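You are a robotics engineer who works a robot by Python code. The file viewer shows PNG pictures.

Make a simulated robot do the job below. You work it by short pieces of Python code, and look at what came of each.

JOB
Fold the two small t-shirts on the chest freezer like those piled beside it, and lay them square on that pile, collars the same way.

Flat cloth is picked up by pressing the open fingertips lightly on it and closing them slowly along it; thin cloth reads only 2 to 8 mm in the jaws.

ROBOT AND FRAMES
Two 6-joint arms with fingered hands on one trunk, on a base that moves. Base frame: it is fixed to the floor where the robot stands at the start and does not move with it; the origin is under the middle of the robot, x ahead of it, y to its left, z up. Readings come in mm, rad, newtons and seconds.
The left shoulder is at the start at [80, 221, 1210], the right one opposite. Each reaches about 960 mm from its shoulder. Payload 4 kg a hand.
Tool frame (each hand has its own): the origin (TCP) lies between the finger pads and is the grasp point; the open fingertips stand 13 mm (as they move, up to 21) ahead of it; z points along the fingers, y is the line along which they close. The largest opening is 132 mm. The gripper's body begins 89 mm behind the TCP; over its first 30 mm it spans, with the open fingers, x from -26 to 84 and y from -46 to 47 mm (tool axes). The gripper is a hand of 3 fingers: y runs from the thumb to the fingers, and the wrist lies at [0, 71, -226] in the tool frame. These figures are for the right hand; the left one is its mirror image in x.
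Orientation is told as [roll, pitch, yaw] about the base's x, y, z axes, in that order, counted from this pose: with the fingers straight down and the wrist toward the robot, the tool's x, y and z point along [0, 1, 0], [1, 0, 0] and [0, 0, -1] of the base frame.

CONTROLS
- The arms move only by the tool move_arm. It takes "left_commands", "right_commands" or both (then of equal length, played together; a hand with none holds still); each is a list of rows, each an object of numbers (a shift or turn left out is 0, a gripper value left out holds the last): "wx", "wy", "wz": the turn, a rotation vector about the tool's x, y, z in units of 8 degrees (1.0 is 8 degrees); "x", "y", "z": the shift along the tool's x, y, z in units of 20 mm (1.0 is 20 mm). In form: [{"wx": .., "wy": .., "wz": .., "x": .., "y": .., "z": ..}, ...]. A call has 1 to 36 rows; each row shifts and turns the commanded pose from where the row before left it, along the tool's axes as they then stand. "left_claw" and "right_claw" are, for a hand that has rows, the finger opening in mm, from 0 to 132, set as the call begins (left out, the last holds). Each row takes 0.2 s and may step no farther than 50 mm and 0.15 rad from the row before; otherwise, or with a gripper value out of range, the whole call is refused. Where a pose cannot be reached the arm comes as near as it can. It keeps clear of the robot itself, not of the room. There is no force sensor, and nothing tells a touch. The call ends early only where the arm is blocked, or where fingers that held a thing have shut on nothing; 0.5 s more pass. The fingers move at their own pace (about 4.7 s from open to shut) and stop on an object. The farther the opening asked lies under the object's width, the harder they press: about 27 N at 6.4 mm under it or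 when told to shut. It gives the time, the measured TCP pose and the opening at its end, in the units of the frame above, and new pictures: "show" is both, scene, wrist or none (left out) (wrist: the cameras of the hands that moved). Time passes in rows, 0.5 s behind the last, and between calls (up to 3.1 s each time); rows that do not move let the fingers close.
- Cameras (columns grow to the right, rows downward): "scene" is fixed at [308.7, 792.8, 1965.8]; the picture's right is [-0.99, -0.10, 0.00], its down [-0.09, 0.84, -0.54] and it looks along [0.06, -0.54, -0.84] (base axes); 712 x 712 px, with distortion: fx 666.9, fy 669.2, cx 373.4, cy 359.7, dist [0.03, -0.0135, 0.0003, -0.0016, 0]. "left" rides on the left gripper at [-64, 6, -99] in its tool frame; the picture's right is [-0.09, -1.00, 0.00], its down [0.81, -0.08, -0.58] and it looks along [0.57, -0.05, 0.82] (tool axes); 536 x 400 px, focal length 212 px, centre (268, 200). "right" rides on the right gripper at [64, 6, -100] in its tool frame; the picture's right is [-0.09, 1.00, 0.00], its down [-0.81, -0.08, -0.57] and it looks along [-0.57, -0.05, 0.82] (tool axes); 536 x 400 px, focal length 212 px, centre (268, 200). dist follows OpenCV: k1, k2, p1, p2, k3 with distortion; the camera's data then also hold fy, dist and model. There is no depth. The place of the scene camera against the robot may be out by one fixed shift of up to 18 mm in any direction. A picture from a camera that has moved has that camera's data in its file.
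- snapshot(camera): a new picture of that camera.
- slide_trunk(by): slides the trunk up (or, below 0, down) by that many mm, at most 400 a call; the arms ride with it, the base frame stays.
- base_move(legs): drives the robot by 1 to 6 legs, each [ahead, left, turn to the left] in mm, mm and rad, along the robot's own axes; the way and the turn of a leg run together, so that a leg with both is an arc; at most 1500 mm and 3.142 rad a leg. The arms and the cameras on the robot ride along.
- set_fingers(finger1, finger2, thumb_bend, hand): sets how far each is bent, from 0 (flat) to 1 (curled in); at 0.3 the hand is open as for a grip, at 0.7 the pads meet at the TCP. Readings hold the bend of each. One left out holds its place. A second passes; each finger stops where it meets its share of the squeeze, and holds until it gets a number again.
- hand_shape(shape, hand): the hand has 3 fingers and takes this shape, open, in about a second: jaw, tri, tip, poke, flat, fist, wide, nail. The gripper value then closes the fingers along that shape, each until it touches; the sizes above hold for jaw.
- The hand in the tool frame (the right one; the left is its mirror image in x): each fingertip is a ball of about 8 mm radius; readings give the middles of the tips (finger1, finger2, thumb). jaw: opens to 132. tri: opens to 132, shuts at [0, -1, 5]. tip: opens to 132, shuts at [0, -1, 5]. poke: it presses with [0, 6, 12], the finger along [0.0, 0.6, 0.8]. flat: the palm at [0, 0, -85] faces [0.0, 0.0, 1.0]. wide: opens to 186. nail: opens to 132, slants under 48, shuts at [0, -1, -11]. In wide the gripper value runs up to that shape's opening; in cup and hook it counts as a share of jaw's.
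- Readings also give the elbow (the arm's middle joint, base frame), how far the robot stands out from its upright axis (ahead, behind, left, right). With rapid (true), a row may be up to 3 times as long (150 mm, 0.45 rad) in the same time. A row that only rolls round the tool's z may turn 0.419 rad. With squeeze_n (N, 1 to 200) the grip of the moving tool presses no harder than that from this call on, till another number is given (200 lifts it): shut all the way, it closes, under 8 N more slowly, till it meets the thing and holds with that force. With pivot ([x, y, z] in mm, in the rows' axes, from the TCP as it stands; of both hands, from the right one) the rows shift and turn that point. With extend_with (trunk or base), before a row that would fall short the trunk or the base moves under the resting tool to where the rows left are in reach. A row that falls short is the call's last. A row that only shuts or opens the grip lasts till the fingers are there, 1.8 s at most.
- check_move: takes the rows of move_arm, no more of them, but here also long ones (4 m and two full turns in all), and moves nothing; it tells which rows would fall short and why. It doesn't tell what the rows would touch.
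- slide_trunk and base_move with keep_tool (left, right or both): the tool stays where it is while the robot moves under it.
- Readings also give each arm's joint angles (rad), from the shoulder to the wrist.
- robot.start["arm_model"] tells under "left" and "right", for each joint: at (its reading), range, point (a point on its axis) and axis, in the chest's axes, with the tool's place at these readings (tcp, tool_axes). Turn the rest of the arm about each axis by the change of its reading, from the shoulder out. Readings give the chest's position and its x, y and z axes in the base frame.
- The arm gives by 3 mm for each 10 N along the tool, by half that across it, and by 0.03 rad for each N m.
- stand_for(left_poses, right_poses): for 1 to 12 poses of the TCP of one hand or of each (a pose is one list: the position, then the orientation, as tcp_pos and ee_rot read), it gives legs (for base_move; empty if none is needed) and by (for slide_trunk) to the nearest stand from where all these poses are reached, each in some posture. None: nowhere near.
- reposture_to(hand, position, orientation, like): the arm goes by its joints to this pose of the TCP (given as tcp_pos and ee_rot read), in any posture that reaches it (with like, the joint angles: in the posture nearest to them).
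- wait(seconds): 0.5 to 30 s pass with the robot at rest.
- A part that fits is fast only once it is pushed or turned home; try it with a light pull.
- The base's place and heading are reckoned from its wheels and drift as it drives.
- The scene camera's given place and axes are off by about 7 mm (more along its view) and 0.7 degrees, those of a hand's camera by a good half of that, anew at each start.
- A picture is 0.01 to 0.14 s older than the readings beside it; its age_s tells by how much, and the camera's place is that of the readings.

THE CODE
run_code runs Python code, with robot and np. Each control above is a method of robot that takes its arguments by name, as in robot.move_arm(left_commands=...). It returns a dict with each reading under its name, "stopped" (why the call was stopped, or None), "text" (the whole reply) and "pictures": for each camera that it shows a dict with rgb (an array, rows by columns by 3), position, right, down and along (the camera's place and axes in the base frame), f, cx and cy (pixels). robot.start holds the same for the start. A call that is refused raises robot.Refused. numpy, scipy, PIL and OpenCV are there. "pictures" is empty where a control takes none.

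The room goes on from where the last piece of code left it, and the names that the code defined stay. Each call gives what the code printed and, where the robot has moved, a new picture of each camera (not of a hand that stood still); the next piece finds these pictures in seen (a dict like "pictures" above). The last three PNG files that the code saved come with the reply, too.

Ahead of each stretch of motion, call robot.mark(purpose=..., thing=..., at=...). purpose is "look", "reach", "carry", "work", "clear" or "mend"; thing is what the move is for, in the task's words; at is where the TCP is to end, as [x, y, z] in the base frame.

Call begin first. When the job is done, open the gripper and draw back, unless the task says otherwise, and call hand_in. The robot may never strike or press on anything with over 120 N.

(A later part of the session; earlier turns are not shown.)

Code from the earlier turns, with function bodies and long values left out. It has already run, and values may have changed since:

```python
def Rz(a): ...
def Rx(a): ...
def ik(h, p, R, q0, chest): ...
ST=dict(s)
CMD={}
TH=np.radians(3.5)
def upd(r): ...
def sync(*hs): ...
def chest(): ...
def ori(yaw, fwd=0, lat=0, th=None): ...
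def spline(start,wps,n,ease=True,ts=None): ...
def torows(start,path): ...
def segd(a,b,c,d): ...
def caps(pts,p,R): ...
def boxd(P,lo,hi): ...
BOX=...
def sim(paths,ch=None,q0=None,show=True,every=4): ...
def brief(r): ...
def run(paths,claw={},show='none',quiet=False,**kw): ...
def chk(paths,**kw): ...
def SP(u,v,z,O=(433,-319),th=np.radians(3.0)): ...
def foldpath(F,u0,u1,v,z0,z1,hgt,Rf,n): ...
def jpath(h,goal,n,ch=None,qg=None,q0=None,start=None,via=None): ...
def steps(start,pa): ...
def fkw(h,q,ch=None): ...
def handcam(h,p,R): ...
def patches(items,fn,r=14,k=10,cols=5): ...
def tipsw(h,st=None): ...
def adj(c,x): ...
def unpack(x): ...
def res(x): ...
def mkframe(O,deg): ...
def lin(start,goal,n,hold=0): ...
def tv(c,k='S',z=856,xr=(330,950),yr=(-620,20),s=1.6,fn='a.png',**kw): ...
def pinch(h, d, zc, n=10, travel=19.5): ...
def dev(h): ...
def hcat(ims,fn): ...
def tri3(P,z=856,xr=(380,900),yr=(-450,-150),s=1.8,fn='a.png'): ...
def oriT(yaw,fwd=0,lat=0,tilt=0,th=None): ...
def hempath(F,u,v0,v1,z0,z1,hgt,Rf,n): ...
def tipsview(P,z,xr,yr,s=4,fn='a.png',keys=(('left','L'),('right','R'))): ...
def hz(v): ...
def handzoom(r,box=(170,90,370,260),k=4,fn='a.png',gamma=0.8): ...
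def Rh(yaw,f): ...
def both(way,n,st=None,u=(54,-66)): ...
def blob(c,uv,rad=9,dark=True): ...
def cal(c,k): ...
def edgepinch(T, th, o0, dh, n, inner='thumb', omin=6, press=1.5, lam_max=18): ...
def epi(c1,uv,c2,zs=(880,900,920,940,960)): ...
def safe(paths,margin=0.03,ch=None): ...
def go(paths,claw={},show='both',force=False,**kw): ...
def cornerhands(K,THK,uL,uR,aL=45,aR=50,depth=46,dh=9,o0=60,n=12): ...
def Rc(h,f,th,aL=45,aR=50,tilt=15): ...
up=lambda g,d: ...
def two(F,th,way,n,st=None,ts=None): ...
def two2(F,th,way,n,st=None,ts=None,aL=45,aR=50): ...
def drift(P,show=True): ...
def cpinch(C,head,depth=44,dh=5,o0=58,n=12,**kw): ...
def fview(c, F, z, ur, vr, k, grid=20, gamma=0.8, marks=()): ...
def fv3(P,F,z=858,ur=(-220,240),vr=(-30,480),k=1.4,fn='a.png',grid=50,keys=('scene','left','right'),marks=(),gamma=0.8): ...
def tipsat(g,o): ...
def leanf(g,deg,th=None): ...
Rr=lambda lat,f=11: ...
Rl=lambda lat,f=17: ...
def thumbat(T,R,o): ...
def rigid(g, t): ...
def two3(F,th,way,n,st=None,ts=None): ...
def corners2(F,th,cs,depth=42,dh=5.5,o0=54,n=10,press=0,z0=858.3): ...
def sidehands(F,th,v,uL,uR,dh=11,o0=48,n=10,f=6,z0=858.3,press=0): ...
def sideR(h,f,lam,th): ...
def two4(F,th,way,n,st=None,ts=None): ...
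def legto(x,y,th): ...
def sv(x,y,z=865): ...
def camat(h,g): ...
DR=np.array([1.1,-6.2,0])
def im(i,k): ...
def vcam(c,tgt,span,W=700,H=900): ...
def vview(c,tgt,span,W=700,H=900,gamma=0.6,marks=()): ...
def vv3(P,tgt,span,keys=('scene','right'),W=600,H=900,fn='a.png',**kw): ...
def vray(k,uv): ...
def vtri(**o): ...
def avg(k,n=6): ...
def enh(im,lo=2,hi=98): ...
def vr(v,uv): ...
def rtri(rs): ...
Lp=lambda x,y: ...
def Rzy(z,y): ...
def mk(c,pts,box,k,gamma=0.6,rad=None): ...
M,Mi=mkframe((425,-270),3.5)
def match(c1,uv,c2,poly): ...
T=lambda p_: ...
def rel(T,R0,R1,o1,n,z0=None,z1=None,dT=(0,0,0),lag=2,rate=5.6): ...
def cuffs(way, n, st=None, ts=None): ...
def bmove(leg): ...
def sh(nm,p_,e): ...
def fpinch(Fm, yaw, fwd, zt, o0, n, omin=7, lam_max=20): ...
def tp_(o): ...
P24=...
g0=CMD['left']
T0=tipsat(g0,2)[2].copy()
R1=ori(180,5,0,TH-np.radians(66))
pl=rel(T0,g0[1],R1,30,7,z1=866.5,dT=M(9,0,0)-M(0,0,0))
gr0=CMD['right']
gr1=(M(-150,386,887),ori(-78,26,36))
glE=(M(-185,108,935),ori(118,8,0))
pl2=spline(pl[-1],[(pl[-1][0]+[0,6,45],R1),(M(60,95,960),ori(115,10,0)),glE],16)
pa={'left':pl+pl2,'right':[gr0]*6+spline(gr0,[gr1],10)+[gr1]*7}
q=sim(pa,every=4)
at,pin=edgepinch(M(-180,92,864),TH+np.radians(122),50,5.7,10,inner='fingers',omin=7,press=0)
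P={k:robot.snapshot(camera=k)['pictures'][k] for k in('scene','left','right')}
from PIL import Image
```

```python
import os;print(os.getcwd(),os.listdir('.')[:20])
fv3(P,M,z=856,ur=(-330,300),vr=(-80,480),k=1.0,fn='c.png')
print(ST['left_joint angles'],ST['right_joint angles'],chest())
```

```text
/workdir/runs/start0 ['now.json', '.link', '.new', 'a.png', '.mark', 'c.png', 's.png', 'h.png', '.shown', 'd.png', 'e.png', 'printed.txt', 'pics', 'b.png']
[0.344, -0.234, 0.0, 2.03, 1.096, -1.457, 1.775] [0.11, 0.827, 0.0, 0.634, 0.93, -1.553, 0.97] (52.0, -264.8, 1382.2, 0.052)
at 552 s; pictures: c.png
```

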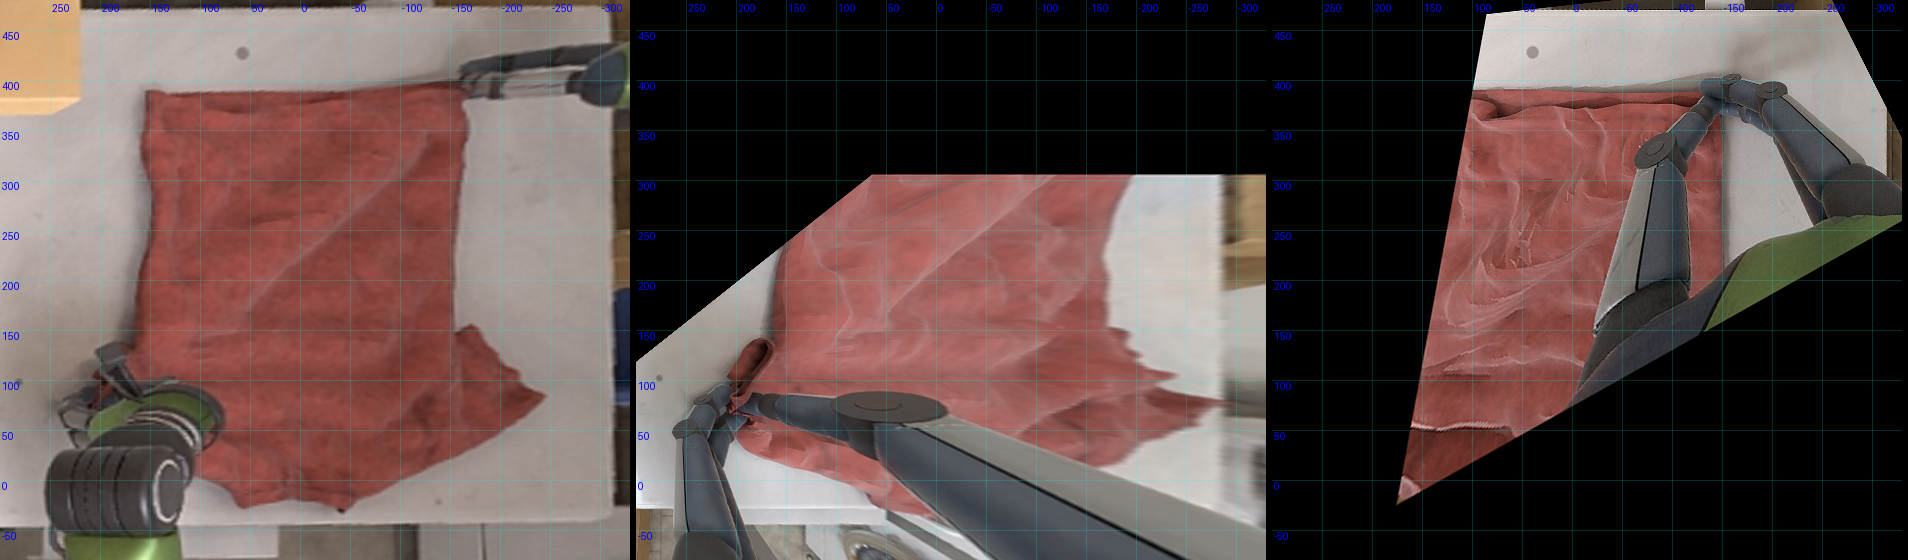

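```python
def minclr(paths,ch=None,q0=None):
    ch=ch or chest();q={h:np.array((q0 or {}).get(h,ST[h+'_joint angles']),float) for h in('left','right')}
    n=max(len(v) for v in paths.values());sdm=1e9;em=0;qm={h:np.zeros(7) for h in q}
    for i in range(n):
        C={}
        for h in q:
            p,R=paths[h][min(i,len(paths[h])-1)];q[h],e,pts=ik(h,p,R,q[h],ch);C[h]=caps(pts,p,R);em=max(em,e);qm[h]=np.maximum(qm[h],np.abs(q[h]))
        sdm=min(sdm,min(segd(a,b,c,d)-r-r2 for a,b,r in C['left'] for c,d,r2 in C['right']))
    return sdm,em,qm,q
q1=sim({'left':pl,'right':[CMD['right']]*len(pl)},show=False)
print(len(pl),len(pl2),{h:len(v) for h,v in pa.items()})
q2=sim(pa,show=False)
print(q2)
for (lat,fw) in((36,26),(42,26),(30,20)):
  gr=(M(-150,386,887),ori(-78,fw,lat))
  for yaw,T in((122,(-180,92)),(105,(-195,88)),(95,(-200,86))):
    for lm in(8,12):
        at,pin=edgepinch(M(*T,864),TH+np.radians(yaw),50,5.7,10,inner='fingers',omin=7,press=0,lam_max=lm)
        s,e,qm,_=minclr({'left':[at(50,40),at(50,0)]+pin,'right':[gr]},q0=q2)
        print(lat,yaw,lm,'self %.0f e%.0f'%(s,e),qm['left'][5:],qm['right'][5:])
```

```text
7 16 {'left': 23, 'right': 23}
{'left': array([-0.82,  0.37,  0.  ,  1.62,  0.09, -1.23,  2.85]), 'right': array([ 0.21,  0.79,  0.  ,  0.49,  1.34, -1.5 ,  0.79])}
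36 122 8 self 2 e0 [1.26 2.96] [1.5  0.79]
36 122 12 self 2 e0 [1.27 2.96] [1.5  0.79]
36 105 8 self -13 e0 [1.29 2.68] [1.5  0.79]
36 105 12 self -13 e0 [1.29 2.68] [1.5  0.79]
36 95 8 self -18 e0 [1.33 2.51] [1.5  0.79]
36 95 12 self -18 e0 [1.33 2.51] [1.5  0.79]
42 122 8 self 11 e4 [1.26 2.96] [1.52 0.64]
42 122 12 self 11 e4 [1.27 2.96] [1.52 0.64]
42 105 8 self 1 e4 [1.29 2.68] [1.52 0.64]
42 105 12 self 1 e4 [1.29 2.68] [1.52 0.64]
42 95 8 self -1 e4 [1.33 2.51] [1.52 0.64]
42 95 12 self -1 e4 [1.33 2.51] [1.52 0.64]
30 122 8 self -1 e0 [1.26 2.96] [1.51 0.84]
30 122 12 self -1 e0 [1.27 2.96] [1.51 0.84]
30 105 8 self -10 e0 [1.29 2.68] [1.51 0.84]
30 105 12 self -10 e0 [1.29 2.68] [1.51 0.84]
30 95 8 self -13 e0 [1.33 2.51] [1.51 0.84]
30 95 12 self -13 e0 [1.33 2.51] [1.51 0.84]
at 552 s; pictures: none, as the robot has not moved
```

```python
c0=np.array(chest())
def chs(du,dv,z,dth=0): 
    d=M(du,dv,0)-M(0,0,0);return (c0[0]+d[0],c0[1]+d[1],z,c0[3]+dth)
for du in(0,-60,-120):
  for z in(1382,1340,1440):
    ch=chs(du,0,z)
    out=[]
    for yaw,T in((122,(-180,92)),(105,(-195,88))):
        gr=(M(-150,386,887),ori(-78,22,28))
        at,pin=edgepinch(M(*T,864),TH+np.radians(yaw),50,5.7,10,inner='fingers',omin=7,press=0,lam_max=12)
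        s,e,qm,_=minclr({'left':[at(50,40),at(50,0)]+pin,'right':[gr]},ch=ch,q0=q2)
        out.append('%d self %.0f e%.0f %s %s'%(yaw,s,e,qm['left'][5:],qm['right'][5:]))
    print(du,z,out)
print(BOX)
```

```text
0 1382 ['122 self -5 e0 [1.27 2.96] [1.51 0.91]', '105 self -20 e0 [1.29 2.68] [1.51 0.91]']
0 1340 ['122 self -20 e0 [1.38 2.97] [1.57 1.07]', '105 self -37 e0 [1.4  2.71] [1.57 1.07]']
0 1440 ['122 self 13 e12 [1.1  2.94] [1.37 0.66]', '105 self 1 e12 [1.14 2.63] [1.37 0.66]']
-60 1382 ['122 self 9 e0 [1.35 2.89] [1.44 0.99]', '105 self -6 e0 [1.39 2.63] [1.44 0.99]']
-60 1340 ['122 self -3 e0 [1.46 2.91] [1.5  1.14]', '105 self -21 e0 [1.5  2.66] [1.5  1.14]']
-60 1440 ['122 self 34 e8 [1.19 2.87] [1.3  0.68]', '105 self 22 e8 [1.23 2.58] [1.3  0.68]']
-120 1382 ['122 self 27 e0 [1.41 2.82] [1.35 1.04]', '105 self 11 e0 [1.46 2.57] [1.35 1.04]']
-120 1340 ['122 self 14 e0 [1.53 2.84] [1.41 1.18]', '105 self -3 e0 [1.57 2.61] [1.41 1.18]']
-120 1440 ['122 self 54 e6 [1.25 2.78] [1.22 0.71]', '105 self 42 e6 [1.31 2.51] [1.22 0.71]']
{'freezer': (array([ 358, -585,    0]), array([890, 320, 850])), 'rack': (array([560, 350,   0]), array([1000, 1200, 1650])), 'basket': (array([  655, -1250,     0]), array([1040, -885,  980])), 'wall': (array([ 1060, -2000,     0]), array([1200, 2000, 2500])), 'table': (array([  655, -1250,     0]), array([1040, -610,  880]))}
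at 552 s; pictures: none, as the robot has not moved
```

```python
gr1=(M(-150,386,887),ori(-78,29,38))
at,pin=edgepinch(M(-181,92,864),TH+np.radians(119),48,5.5,10,inner='fingers',omin=7,press=0,lam_max=14)
glE=at(48,38)
print([ (Mi(p).round(),round(p[2])) for p,R in pl+pl2[::3]])
pl2=spline(pl[-1],[(M(150,95,945),ori(116,6,0)),(M(-80,112,950),ori(118,6,0)),glE],17)
L=pl+pl2
pa={'left':L,'right':spline(CMD['right'],[gr1],len(L)-6)+[gr1]*6}
sim(pa,every=6);print(safe(pa))
full={'left':L[::2]+[glE,at(48,0.5)]+pin,'right':pa['right'][::2]+[gr1]*12}
print(minclr(full)[:3]);chk(full)
```

```text
[(array([213.,  78.]), 873), (array([215.,  78.]), 871), (array([218.,  77.]), 869), (array([222.,  76.]), 868), (array([226.,  75.]), 867), (array([230.,  74.]), 868), (array([234.,  73.]), 868), (array([238.,  74.]), 889), (array([218.,  77.]), 934), (array([94., 92.]), 959), (array([-21., 101.]), 959), (array([-119.,  106.]), 950), (array([-185.,  108.]), 935)]
 0 | l [490 -52 873] q[ 0.32 -0.21  2.03  1.04 -1.48  1.81] e0 dq0.06 freezer76 | r [ 818 -394  885] q[ 0.12  0.83  0.62  0.95 -1.55  0.96] e0 dq0.02 freezer87  self342 
 6 | l [484 -32 868] q[ 0.21 -0.1   2.01  0.77 -1.67  1.97] e0 dq0.04 freezer80 | r [ 819 -395  886] q[ 0.16  0.79  0.63  1.1  -1.53  0.92] e0 dq0.03 freezer81  self342 
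12 | l [ 517 -147  947] q[-0.19  0.    2.16  0.52 -1.59  2.36] e0 dq0.08 freezer158 | r [ 819 -396  887] q[ 0.2   0.75  0.6   1.28 -1.5   0.84] e0 dq0.03 freezer71  self278 
18 | l [ 542 -361  949] q[-0.67  0.27  1.82  0.21 -1.39  2.75] e0 dq0.08 freezer158 | r [ 819 -396  887] q[ 0.22  0.74  0.56  1.39 -1.49  0.78] e0 dq0.00 freezer65  self95 
22 | l [ 545 -458  912] q[-0.81  0.48  1.42  0.15 -1.29  2.89] e0 dq0.09 freezer124 | r [ 819 -396  887] q[ 0.22  0.74  0.56  1.39 -1.49  0.78] e0 dq0.00 freezer65  self10 !!
23 | l [ 546 -473  904] q[-0.82  0.52  1.34  0.14 -1.26  2.91] e0 dq0.08 freezer116 | r [ 819 -396  887] q[ 0.22  0.74  0.56  1.39 -1.49  0.78] e0 dq0.00 freezer65  self-2 !!
True
(np.float64(-1.9121320886933688), 1.2850647061192296e-10, {'left': array([0.83, 0.55, 0.  , 2.17, 1.04, 1.67, 2.91]), 'right': array([0.22, 0.83, 0.  , 0.63, 1.39, 1.55, 0.96])})
left hand would fall short: row 13 (row 13: the arm would meet the other arm; short by 3.0 mm and 0.0 rad; the last pose is in reach with the trunk moved by 50.0 mm; with extend_with the robot looks for a place from which the rows are in reach)
left fingertips at the last pose, as now bent (base frame): [[542.0, -443.0, 861.0], [523.0, -458.0, 862.0], [538.0, -460.0, 860.0]]
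right fingertips at the last pose, as now bent (base frame): [[832.0, -393.0, 891.0], [814.0, -397.0, 874.0], [822.0, -394.0, 884.0]]
at 552 s; pictures: scene
```

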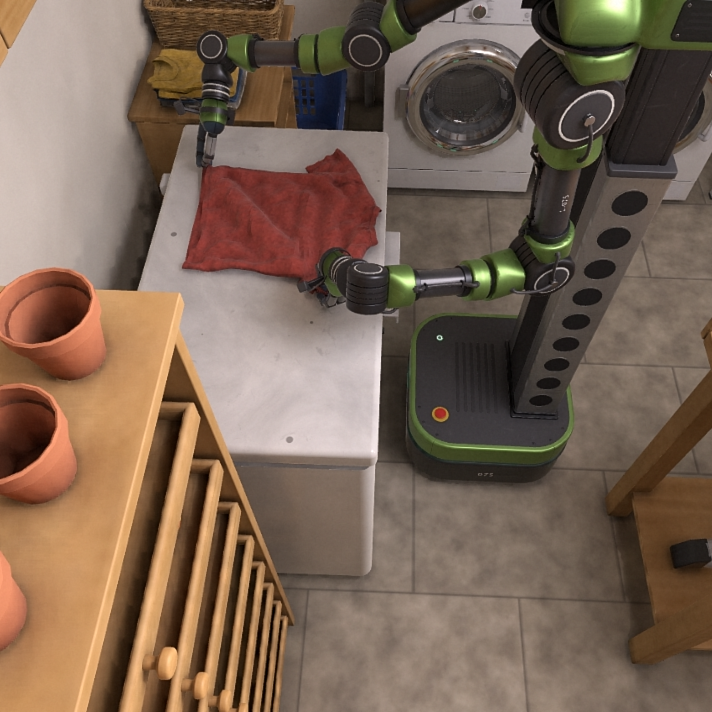

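```python
u0=6;fR=u0-88;fL=u0+88
def foldR(fw,lat0=36):
    # left near (cuff), right far (hem corner)
    Lw=[(M(-170,92,895),ori(112,8,8)),(M(-125,92,945),ori(104,8,2)),(M(-60,92,955),ori(98,8,-10)),(M(-5,92,915),ori(94,8,-22)),(M(22,92,884),ori(92,8,-27))]
    Rw=[(M(-146,386,893),ori(-80,fw,lat0-8)),(M(-118,386,915),ori(-84,fw,14)),(M(-75,386,922),ori(-88,fw,-4)),(M(-35,386,903),ori(-90,fw,-18)),(M(-12,386,882),ori(-90,fw,-26))]
    return Lw,Rw
for du,dv,z,fw,lat in((0,0,1382,29,38),(0,0,1420,34,34),(0,0,1435,38,34),(0,25,1430,28,34),(-50,25,1382,20,36),(-50,30,1420,22,36),(-25,35,1430,24,36),(-90,0,1382,22,34)):
    ch=chs(du,dv,z);gr=(M(-150,386,887),ori(-78,fw,lat))
    s,e,qm,q3=minclr({'left':[at(48,38),at(48,0)]+pin,'right':[gr]},ch=ch,q0=q2)
    Lw,Rw=foldR(fw,lat)
    s2,e2,qm2,_=minclr({'left':spline(pin[-1],Lw,12),'right':spline(gr,Rw,12)},ch=ch,q0=q3)
    print(du,dv,z,fw,'pinch self %.0f e%.0f'%(s,e),qm['left'][5:],'| fold self %.0f e%.0f'%(s2,e2),qm2['left'][5:],qm2['right'][5:])
```

```text
0 0 1382 29 pinch self -2 e0 [1.28 2.91] | fold self -13 e0 [1.42 2.88] [1.47 1.6 ]
0 0 1420 34 pinch self -4 e0 [1.17 2.9 ] | fold self -16 e0 [1.34 2.87] [1.36 1.53]
0 0 1435 38 pinch self -6 e0 [1.13 2.89] | fold self -18 e0 [1.32 2.87] [1.3  1.47]
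0 25 1430 28 pinch self -0 e0 [1.18 2.93] | fold self -11 e0 [1.31 2.91] [1.44 1.61]
-50 25 1382 20 pinch self 14 e0 [1.38 2.89] | fold self 7 e0 [1.51 2.86] [1.52 1.77]
-50 30 1420 22 pinch self 23 e0 [1.28 2.89] | fold self 13 e0 [1.46 2.86] [1.46 1.74]
-25 35 1430 24 pinch self 13 e0 [1.22 2.92] | fold self 4 e0 [1.38 2.9 ] [1.47 1.7 ]
-90 0 1382 22 pinch self 28 e0 [1.41 2.81] | fold self 21 e4 [1.61 2.78] [1.4  1.75]
at 552 s; pictures: none, as the robot has not moved
```

```python
gr1=(M(-150,386,887),ori(-78,21,33))
sh=M(-85,20,0)-M(0,0,0)
gm=(at(48,66)[0]-sh,at(48,66)[1])
pl2=spline(pl[-1],[(M(228,74,915),ori(115,5,0)),(M(140,80,945),ori(117,5,0)),gm],14)
L=pl+pl2
pa={'left':L,'right':spline(CMD['right'],[gr1],len(L))}
sim(pa,every=6);ok=safe(pa);print(ok,minclr(pa)[:2]);chk(pa)
```

```text
0 | l [490 -52 873] q[ 0.32 -0.21  2.03  1.04 -1.48  1.81] e0 dq0.06 freezer76 | r [ 818 -394  885] q[ 0.12  0.83  0.61  0.94 -1.55  0.96] e0 dq0.02 freezer87  self342 
 6 | l [484 -32 868] q[ 0.21 -0.1   2.01  0.77 -1.67  1.97] e0 dq0.04 freezer80 | r [ 819 -395  886] q[ 0.14  0.84  0.56  1.03 -1.54  0.93] e0 dq0.02 freezer85  self342 
12 | l [ 499 -150  945] q[-0.21 -0.03  2.19  0.5  -1.61  2.4 ] e0 dq0.11 freezer157 | r [ 819 -395  886] q[ 0.17  0.86  0.46  1.15 -1.53  0.87] e0 dq0.02 freezer80  self272 
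18 | l [ 518 -349  937] q[-0.67  0.27  1.82  0.22 -1.49  2.8 ] e0 dq0.07 freezer149 | r [ 819 -396  887] q[ 0.2   0.93  0.29  1.25 -1.51  0.77] e0 dq0.04 freezer76  self103 
20 | l [ 520 -389  932] q[-0.73  0.34  1.7   0.19 -1.45  2.86] e0 dq0.05 freezer144 | r [ 819 -396  887] q[ 0.2   0.96  0.21  1.27 -1.5   0.73] e0 dq0.01 freezer75  self67 
True (np.float64(67.43703438691716), 0.3551567365252104)
every row is in reach
left fingertips at the last pose, as now bent (base frame): [[528.0, -377.0, 927.0], [509.0, -392.0, 928.0], [524.0, -394.0, 928.0]]
right fingertips at the last pose, as now bent (base frame): [[833.0, -392.0, 889.0], [813.0, -399.0, 875.0], [822.0, -394.0, 884.0]]
at 552 s; pictures: scene
```

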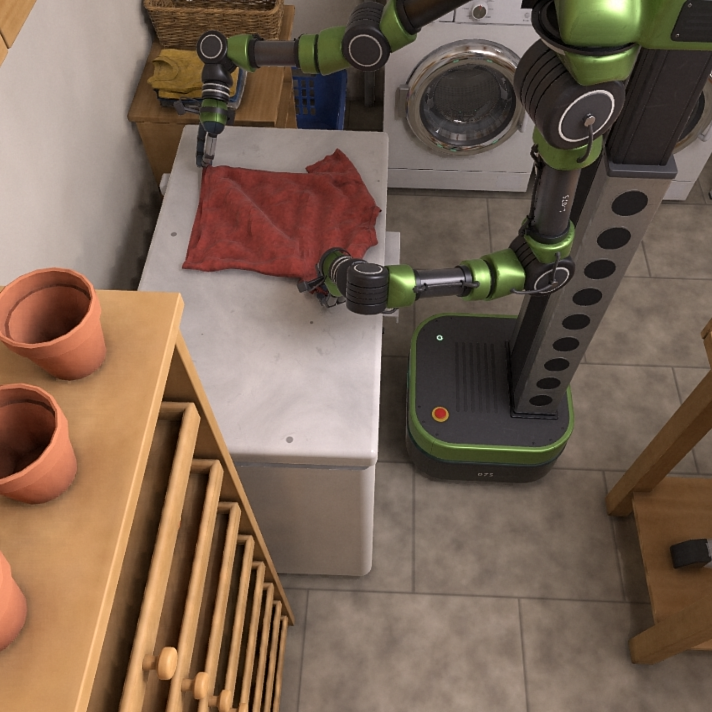

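```python
gr0=(M(-149,386,886),ori(-76,23,26))
pa={'left':L,'right':spline(CMD['right'],[gr0],len(L))}
robot.mark(purpose='reach',thing='right sleeve of the red t-shirt',at=gm[0].tolist())
r=go(pa,{'left':48},show='both')
P=r['pictures'];print(drift(P))
fv3(P,M,z=856,ur=(-330,300),vr=(-80,480),k=1.0,fn='a.png')
```

```text
t 558.1 stopped None
left [ 520.8 -389.   931.7] dev [ 0.44  0.11 -0.73] rot0.005 open 48.8 q [-0.73  0.34  1.71  0.18 -1.46  2.86] tips [[-11.9, 32.7, 5.7], [11.0, 33.0, 4.9], [-0.3, -32.9, 3.5]]
right [ 820.6 -395.   885.2] dev [ 1.22  0.16 -0.8 ] rot0.002 open 0.0 q [ 0.17  0.77  0.66  1.15 -1.51  0.92] tips [[11.5, -2.9, 4.2], [-12.0, 5.5, 5.4], [0.2, 0.5, 3.3]]
right 0 [  0.56 -10.68]
[  0.56 -10.68   0.  ]
at 558 s; pictures: scene, right, left, a.png
```

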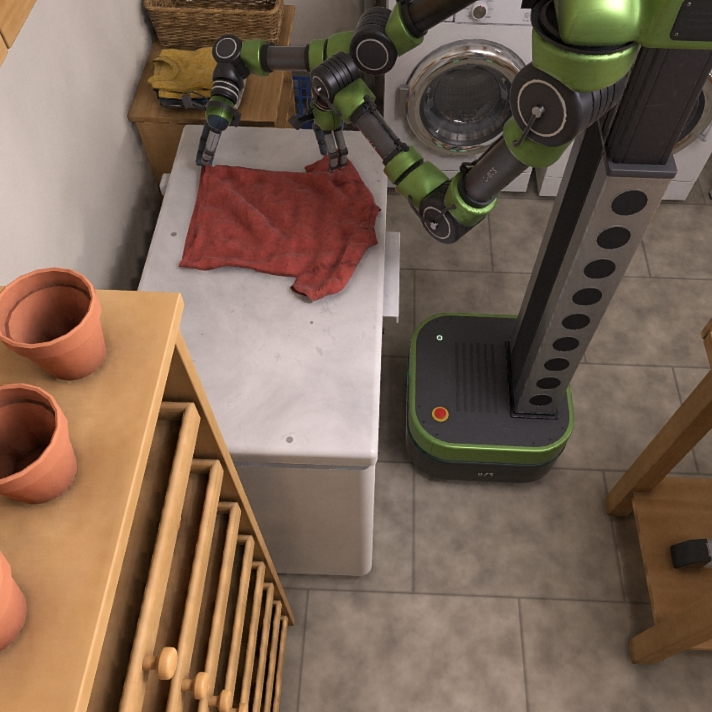

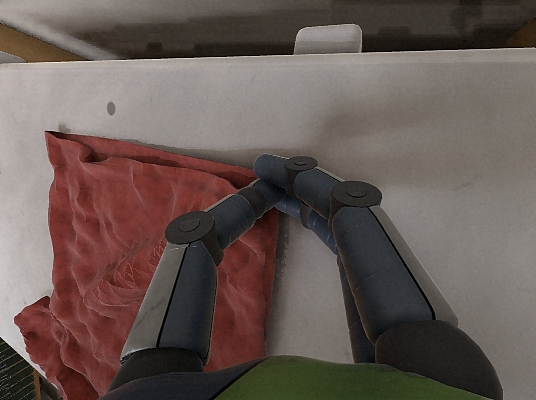

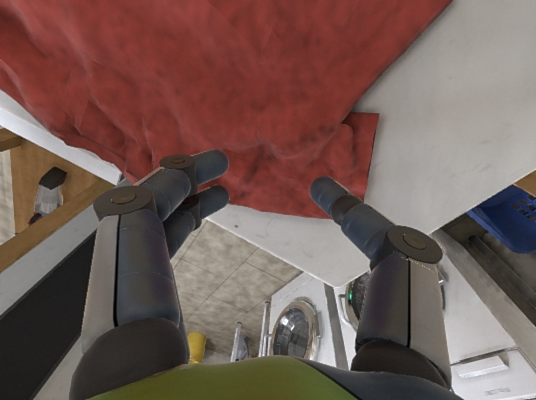

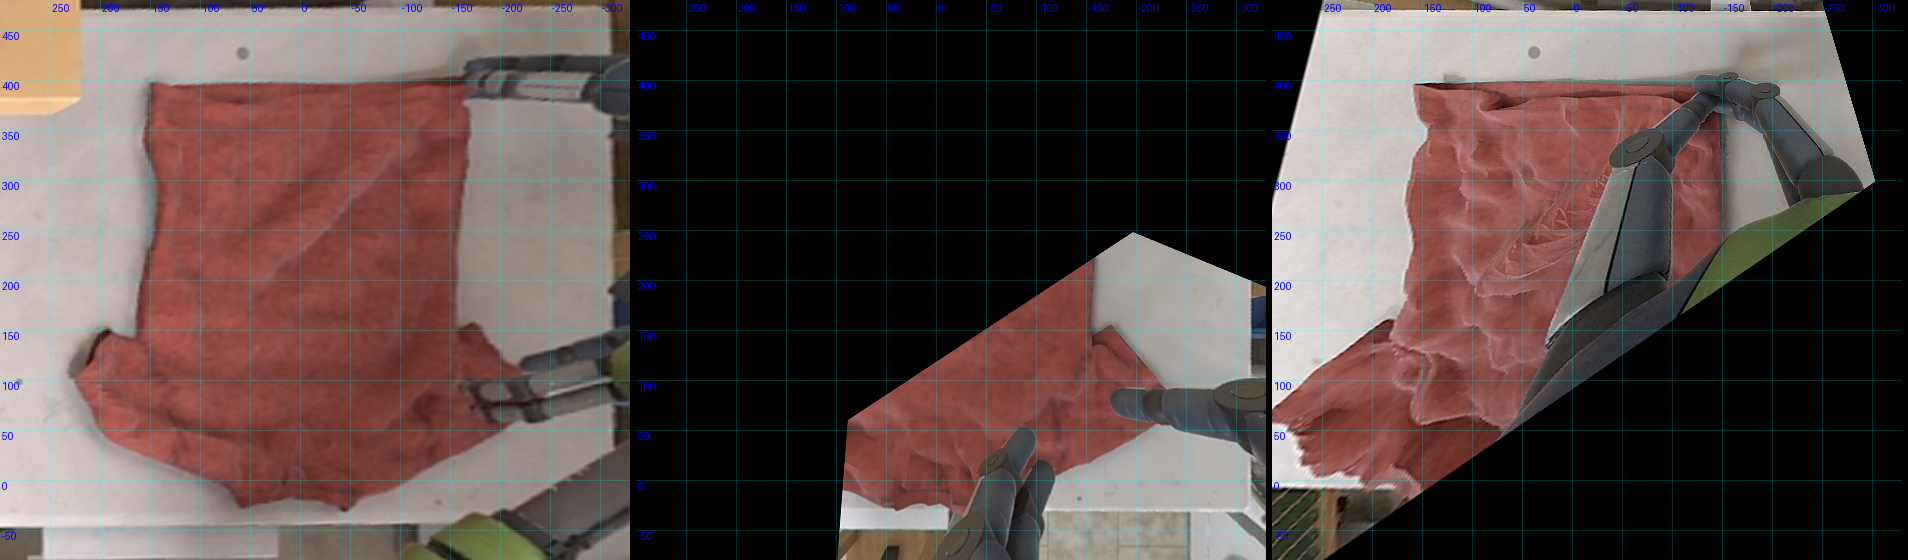

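```python
def bmove2(leg,keep):
    old=np.array(ST['robot x, y, heading'],float);r=upd(robot.base_move(legs=[leg],keep_tool=keep));new=np.array(ST['robot x, y, heading'],float)
    Rr=Rz(new[2]-old[2])
    for h in('left','right'):
        if keep in(h,'both'): continue
        p_,R_=CMD[h];CMD[h]=(Rr@(p_-[old[0],old[1],0])+[new[0],new[1],0],Rr@R_)
    print(r['stopped'],new,dev('left'),dev('right'));return r
b=ST['robot x, y, heading']
robot.mark(purpose='reach',thing='right sleeve of the red t-shirt',at=at(48,66)[0].tolist())
r=bmove2(legto(b[0]+sh[0],b[1]+sh[1],b[2]),'right');print(r['text'][:600])
P={k:robot.snapshot(camera=k)['pictures'][k] for k in('scene','left','right')}
print(drift(P),chest())
fv3(P,M,z=856,ur=(-330,300),vr=(-80,480),k=1.0,fn='a.png')
```

```text
None [  71.2  -330.1     0.05] [ 0.16  3.18 -0.63] [ 1.12  3.76 -0.9 ]
time: 560.6
left_tcp_pos: [540.8, -453.9, 931.8]
left_ee_rot: [0.002, -0.089, 2.136]
left_opening: 48.8
left_shape: jaw
left_bend: [0.55, 0.55, 0.55]
left_fingertips: [[-11.9, 32.7, 5.7], [11.0, 33.0, 4.9], [-0.3, -32.9, 3.5]]
left_joint angles: [-0.733, 0.339, 0.0, 1.709, 0.183, -1.461, 2.857]
left_elbow: [262.0, -207.0, 1041.0]
right_tcp_pos: [820.5, -391.4, 885.1]
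right_ee_rot: [0.494, 0.349, -1.272]
right_opening: 0.0
right_shape: jaw
right_bend: [0.74, 0.71, 0.7]
right_fingertips: [[11.5, -2.9, 4.2], [-12.0, 5.5, 5.4], [0.2, 0.5, 3.3]]
right_joint angles: [0.054, 0.646, 0.0, 0.873, 1.147,
right 0 [ 0.12 -9.73]
[ 0.12 -9.73  0.  ] (72.5, -331.2, 1382.2, 0.051)
at 561 s; pictures: scene, right, left, a.png
```

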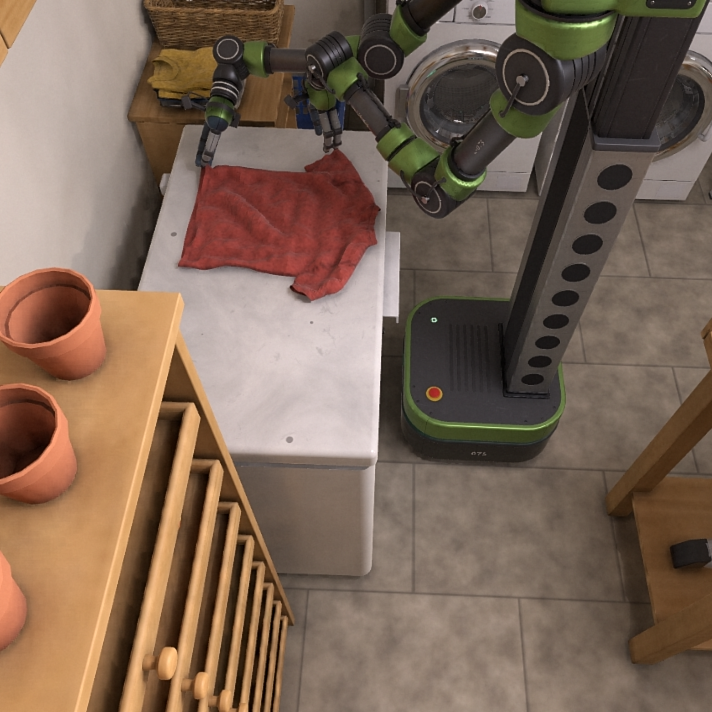

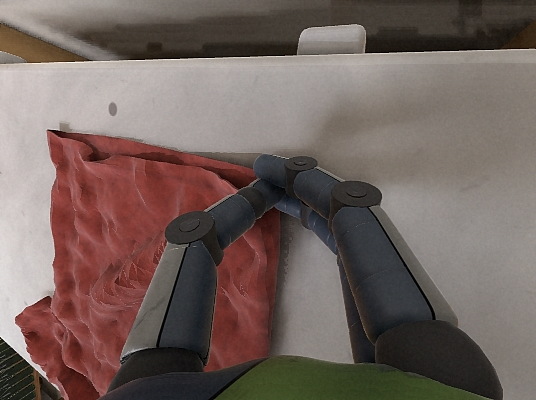

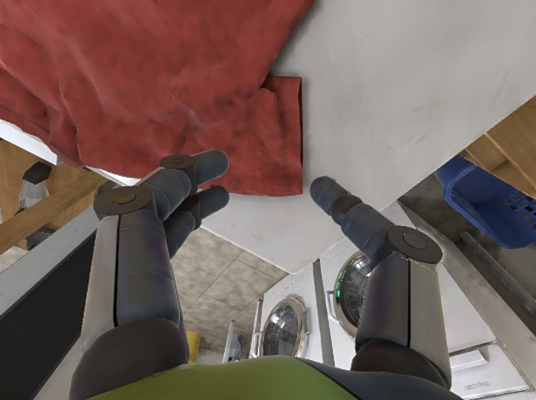

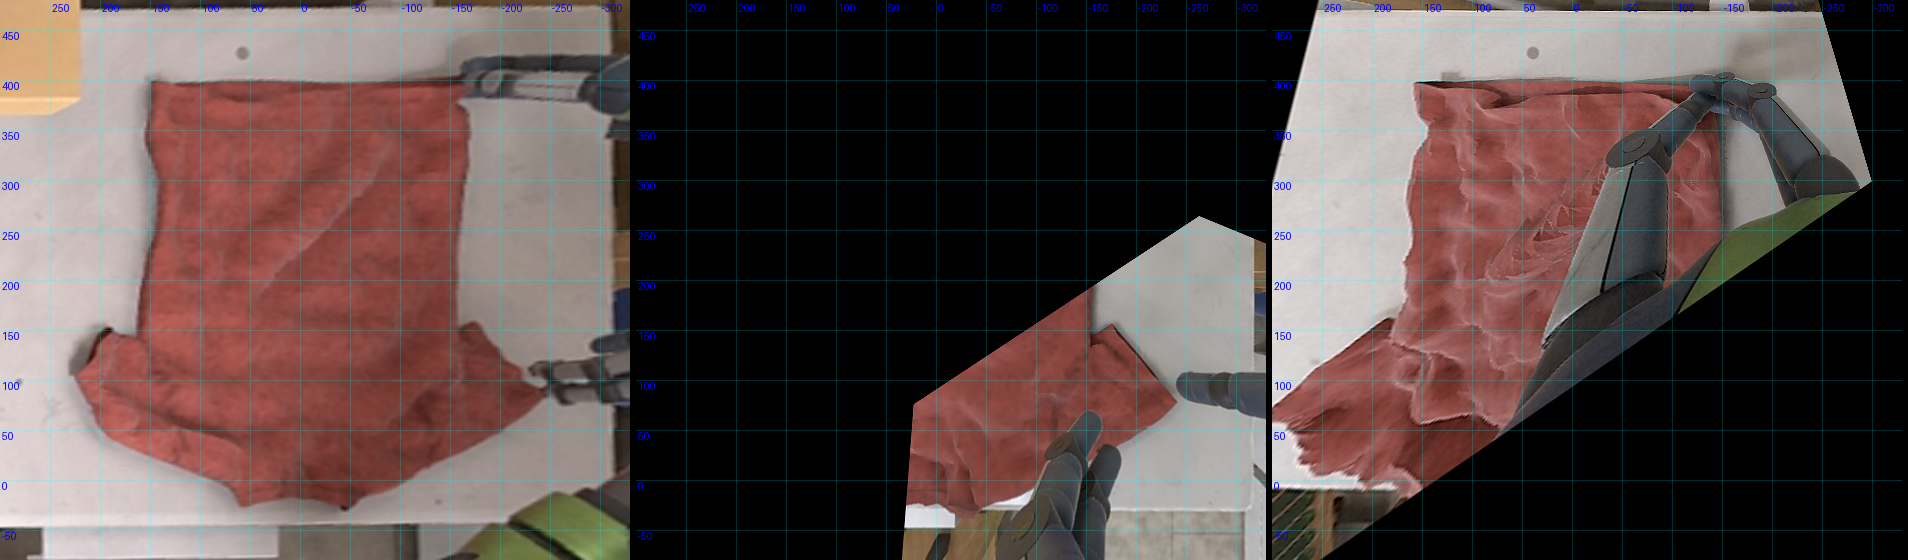

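```python
sync('left','right')
CMD['left']=(CMD['left'][0]-[0.3,0.1,-0.7],CMD['left'][1]);CMD['right']=(CMD['right'][0]-[1.1,0.1,-0.8],CMD['right'][1])
DR[:]=(0.3,-9.5,0)
at,pin=edgepinch(M(-187,92,864),TH+np.radians(119),48,5.5,10,inner='fingers',omin=7,press=0,lam_max=16)
gr1=(M(-148,386,887),ori(-78,19,35))
pa={'left':spline(CMD['left'],[at(48,22),at(48,0.5)],8),'right':spline(CMD['right'],[gr1],6)+[gr1]*2}
full={'left':pa['left']+pin,'right':pa['right']+[gr1]*10}
q3=sim(full,every=4);chk(full)
```

```text
0 | l [ 542 -459  928] q[-0.74  0.34  1.68  0.19 -1.44  2.86] e0 dq0.03 freezer139 | r [ 819 -392  886] q[ 0.06  0.66  0.84  1.17 -1.45  1.04] e0 dq0.04 freezer79  self5 !!
 1 | l [ 543 -465  921] q[-0.75  0.35  1.65  0.18 -1.42  2.86] e0 dq0.03 freezer133 | r [ 819 -392  886] q[ 0.07  0.67  0.8   1.2  -1.46  1.03] e0 dq0.04 freezer78  self6 !!
 2 | l [ 544 -471  912] q[-0.75  0.36  1.61  0.18 -1.38  2.86] e0 dq0.04 freezer124 | r [ 819 -393  886] q[ 0.08  0.69  0.75  1.23 -1.47  1.01] e0 dq0.05 freezer77  self8 !!
 4 | l [ 546 -479  891] q[-0.76  0.36  1.55  0.17 -1.32  2.86] e0 dq0.03 freezer103 | r [ 819 -394  887] q[ 0.1   0.74  0.64  1.29 -1.49  0.98] e0 dq0.05 freezer75  self19 
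 8 | l [ 542 -473  866] q[-0.76  0.34  1.51  0.17 -1.28  2.85] e0 dq0.03 freezer78 | r [ 819 -394  887] q[ 0.1   0.75  0.6   1.31 -1.5   0.96] e0 dq0.00 freezer74  self29 
12 | l [ 536 -463  866] q[-0.77  0.37  1.47  0.14 -1.36  2.86] e0 dq0.03 freezer76 | r [ 819 -394  887] q[ 0.1   0.75  0.6   1.31 -1.5   0.96] e0 dq0.00 freezer74  self24 
16 | l [ 535 -462  866] q[-0.77  0.38  1.45  0.13 -1.39  2.86] e0 dq0.00 freezer75 | r [ 819 -394  887] q[ 0.1   0.75  0.6   1.31 -1.5   0.96] e0 dq0.00 freezer74  self20 
17 | l [ 535 -462  866] q[-0.77  0.38  1.45  0.13 -1.39  2.86] e0 dq0.00 freezer75 | r [ 819 -394  887] q[ 0.1   0.75  0.6   1.31 -1.5   0.96] e0 dq0.00 freezer74  self20 
every row is in reach
left fingertips at the last pose, as now bent (base frame): [[528.0, -427.0, 867.0], [507.0, -440.0, 868.0], [552.0, -488.0, 854.0]]
right fingertips at the last pose, as now bent (base frame): [[832.0, -389.0, 889.0], [813.0, -396.0, 874.0], [821.0, -392.0, 884.0]]
at 561 s; pictures: scene
```

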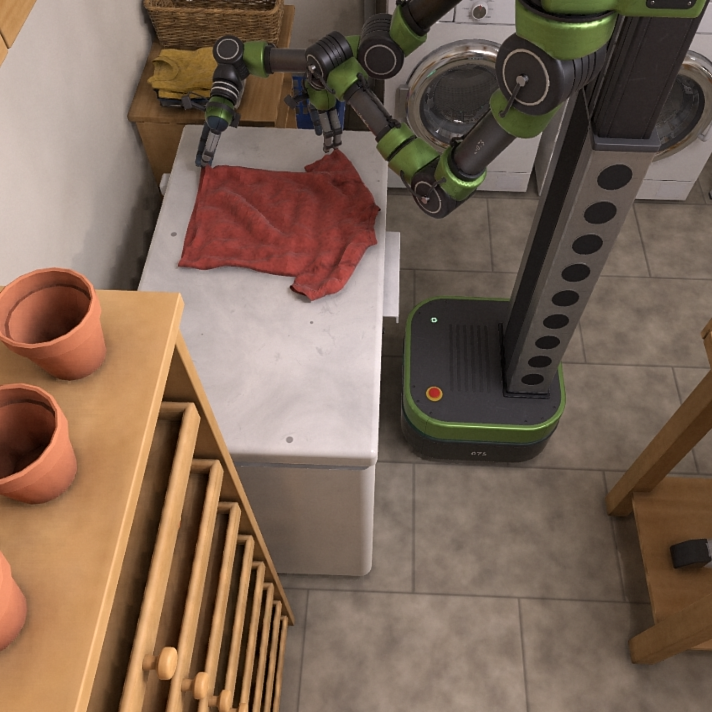

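```python
g0=CMD['left']
pa={'left':spline(g0,[(g0[0]+[0.5,-2,-16],g0[1]),at(48,18),at(48,0.5)],9),'right':spline(CMD['right'],[gr1],4)+[gr1]*5}
print(minclr(pa)[:2])
robot.mark(purpose='reach',thing='right sleeve of the red t-shirt',at=pin[-1][0].tolist())
r=go(pa,show='none')
assert not r['stopped'] and np.linalg.norm(dev('left'))<4
r=go({'left':pin},{'left':0},show='both')
P=dict(r['pictures']);P['right']=robot.snapshot(camera='right')['pictures']['right']
fv3(P,M,z=856,ur=(-330,300),vr=(-80,480),k=1.0,fn='a.png')
```

```text
(np.float64(10.999468125491603), 2.6226664102259136e-11)
t 563.0 stopped None
left [ 546.4 -479.1  866.9] dev [ 0.52 -0.38 -0.03] rot0.003 open 48.5 q [-0.76  0.35  1.5   0.17 -1.26  2.85] tips [[-11.9, 32.7, 5.7], [11.0, 33.0, 4.9], [-0.3, -32.9, 3.5]]
right [ 820.4 -393.8  886.5] dev [ 1.08  0.36 -0.5 ] rot0.005 open 0.0 q [ 0.1   0.75  0.62  1.31 -1.5   0.97] tips [[11.5, -2.9, 4.2], [-12.0, 5.5, 5.4], [0.4, 0.7, 2.8]]
t 565.6 stopped None
left [ 535.8 -462.3  867. ] dev [ 0.64 -0.41  0.69] rot0.004 open 0.0 q [-0.77  0.38  1.46  0.13 -1.39  2.87] tips [[-12.6, 4.0, 7.0], [12.1, 3.9, 6.2], [0.3, -7.7, 5.3]]
right [ 820.2 -393.8  886.5] dev [ 0.88  0.36 -0.5 ] rot0.005 open 0.0 q [ 0.1   0.75  0.62  1.31 -1.5   0.97] tips [[11.5, -2.9, 4.2], [-12.0, 5.5, 5.4], [0.4, 0.7, 2.8]]
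at 566 s; pictures: scene, right, left, a.png
```

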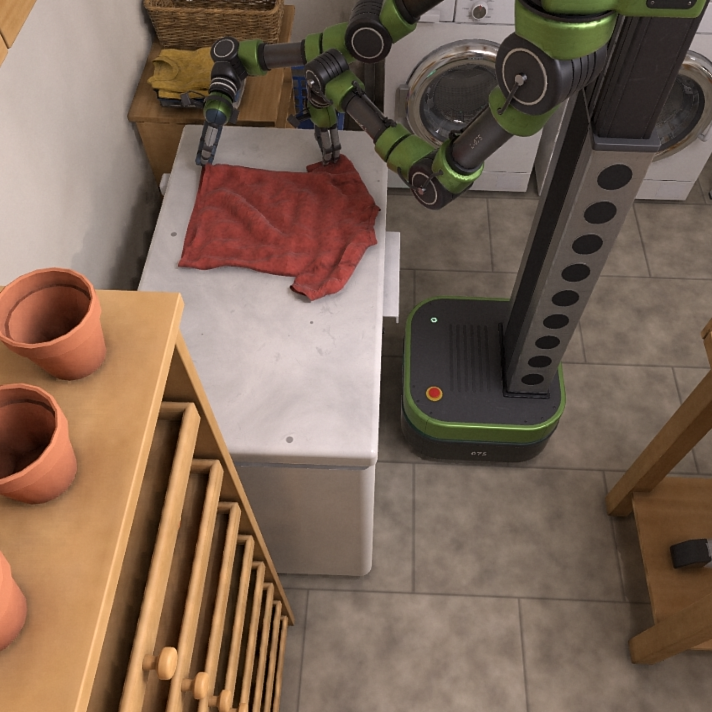

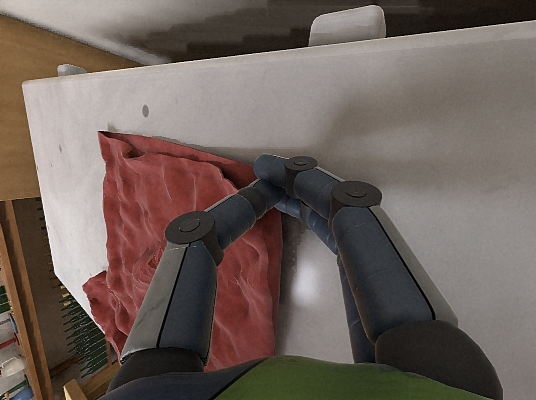

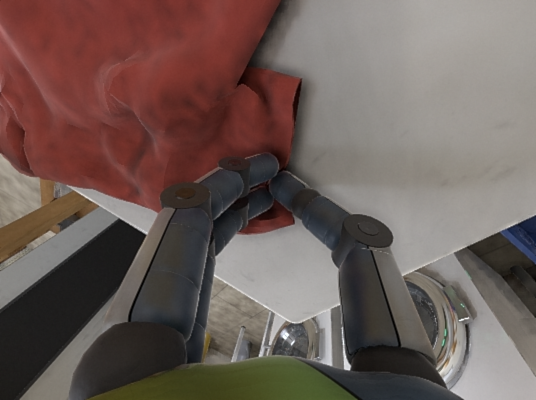

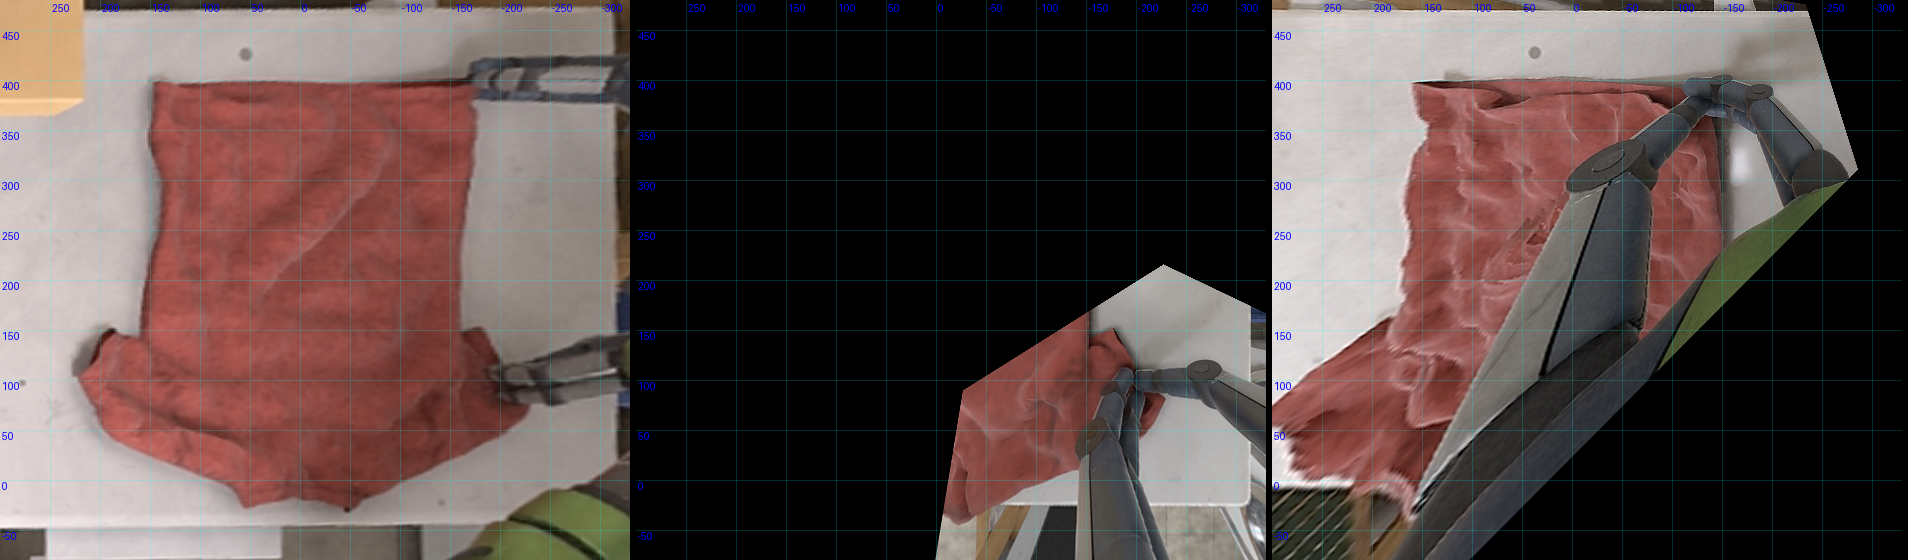

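```python
fw=19
Lw=[(M(-172,96,898),ori(114,4,10)),(M(-128,95,942),ori(106,6,2)),(M(-72,94,956),ori(99,8,-9)),(M(-20,93,935),ori(95,8,-19)),(M(8,93,905),ori(93,8,-25))]
Rw=[(M(-143,387,896),ori(-80,fw,33)),(M(-124,388,911),ori(-83,fw+1,22)),(M(-88,389,920),ori(-87,fw+2,4)),(M(-56,390,911),ori(-90,fw+3,-13)),(M(-39,390,897),ori(-90,fw+3,-22))]
ts=[.17,.4,.64,.86,1]
pa={'left':spline(CMD['left'],Lw,20,ts=ts),'right':spline(CMD['right'],Rw,20,ts=ts)}
sim(pa,every=4);print(safe(pa));chk(pa)
```

```text
0 | l [ 534 -458  871] q[-0.77  0.36  1.5   0.12 -1.39  2.84] e0 dq0.03 freezer81 | r [ 819 -394  888] q[ 0.1   0.75  0.62  1.3  -1.49  0.98] e0 dq0.01 freezer76  self21 
 4 | l [ 531 -431  904] q[-0.76  0.25  1.74  0.12 -1.41  2.71] e0 dq0.07 freezer114 | r [ 820 -388  898] q[ 0.08  0.7   0.75  1.26 -1.47  1.09] e0 dq0.06 freezer88  self37 
 8 | l [ 527 -384  945] q[-0.61  0.15  1.98  0.37 -1.49  2.51] e0 dq0.07 freezer156 | r [ 820 -366  913] q[-0.02  0.64  1.    1.03 -1.4   1.32] e0 dq0.08 freezer112  self53 
12 | l [ 522 -325  955] q[-0.36  0.01  2.12  0.7  -1.5   2.25] e0 dq0.08 freezer163 | r [ 818 -327  919] q[-0.19  0.65  1.09  0.65 -1.33  1.56] e0 dq0.10 freezer124  self70 
16 | l [ 519 -276  929] q[-0.13 -0.08  2.07  0.99 -1.51  1.98] e0 dq0.06 freezer133 | r [ 817 -297  908] q[-0.34  0.72  0.97  0.34 -1.26  1.68] e0 dq0.06 freezer109  self92 
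19 | l [ 517 -256  905] q[-0.03 -0.11  2.    1.11 -1.53  1.83] e0 dq0.04 freezer106 | r [ 817 -285  897] q[-0.39  0.77  0.84  0.21 -1.21  1.72] e0 dq0.04 freezer94  self111 
True
every row is in reach
left fingertips at the last pose, as now bent (base frame): [[530.0, -254.0, 897.0], [506.0, -258.0, 895.0], [519.0, -265.0, 903.0]]
right fingertips at the last pose, as now bent (base frame): [[830.0, -281.0, 896.0], [810.0, -295.0, 889.0], [819.0, -287.0, 894.0]]
at 566 s; pictures: scene
```

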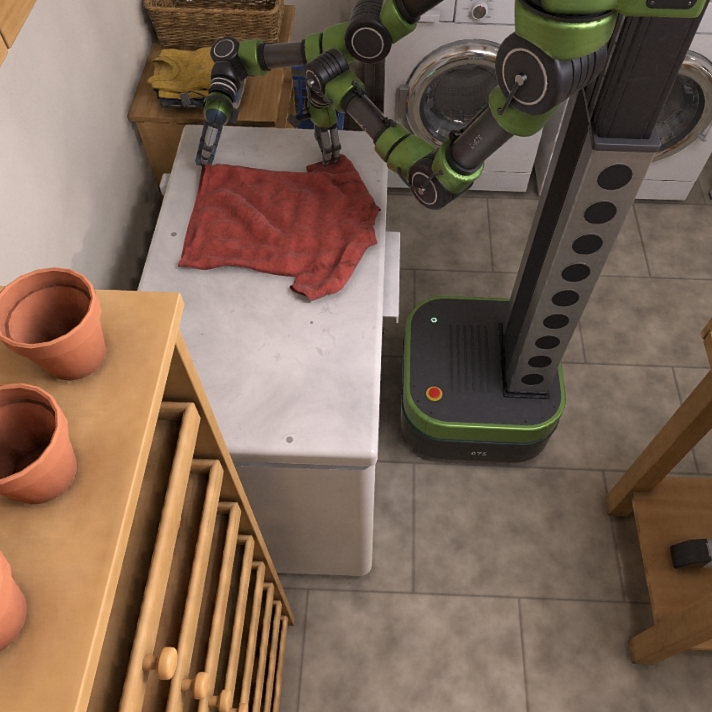

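```python
robot.mark(purpose='work',thing='right side of the red t-shirt',at=Lw[-1][0].tolist())
r=go(pa,show='both')
P=r['pictures'];print(drift(P))
fv3(P,M,z=860,ur=(-230,270),vr=(-80,460),k=1.25,fn='a.png')
```

```text
t 571.2 stopped None
left [ 517.1 -256.4  904.2] dev [-0.24 -0.06 -0.8 ] rot0.005 open 0.0 q [-0.04 -0.12  2.01  1.1  -1.52  1.83] tips [[-12.5, 2.9, 5.9], [12.4, 0.9, 4.9], [-0.8, -5.3, 2.2]]
right [ 818.  -285.3  896. ] dev [ 1.35 -0.18 -1.  ] rot0.006 open 0.0 q [-0.39  0.77  0.85  0.21 -1.22  1.72] tips [[11.5, -2.9, 4.2], [-11.9, 6.0, 4.5], [0.4, 0.7, 2.8]]
right 0 [-0.73 -7.32]
[-0.73 -7.32  0.  ]
at 571 s; pictures: scene, right, left, a.png
```

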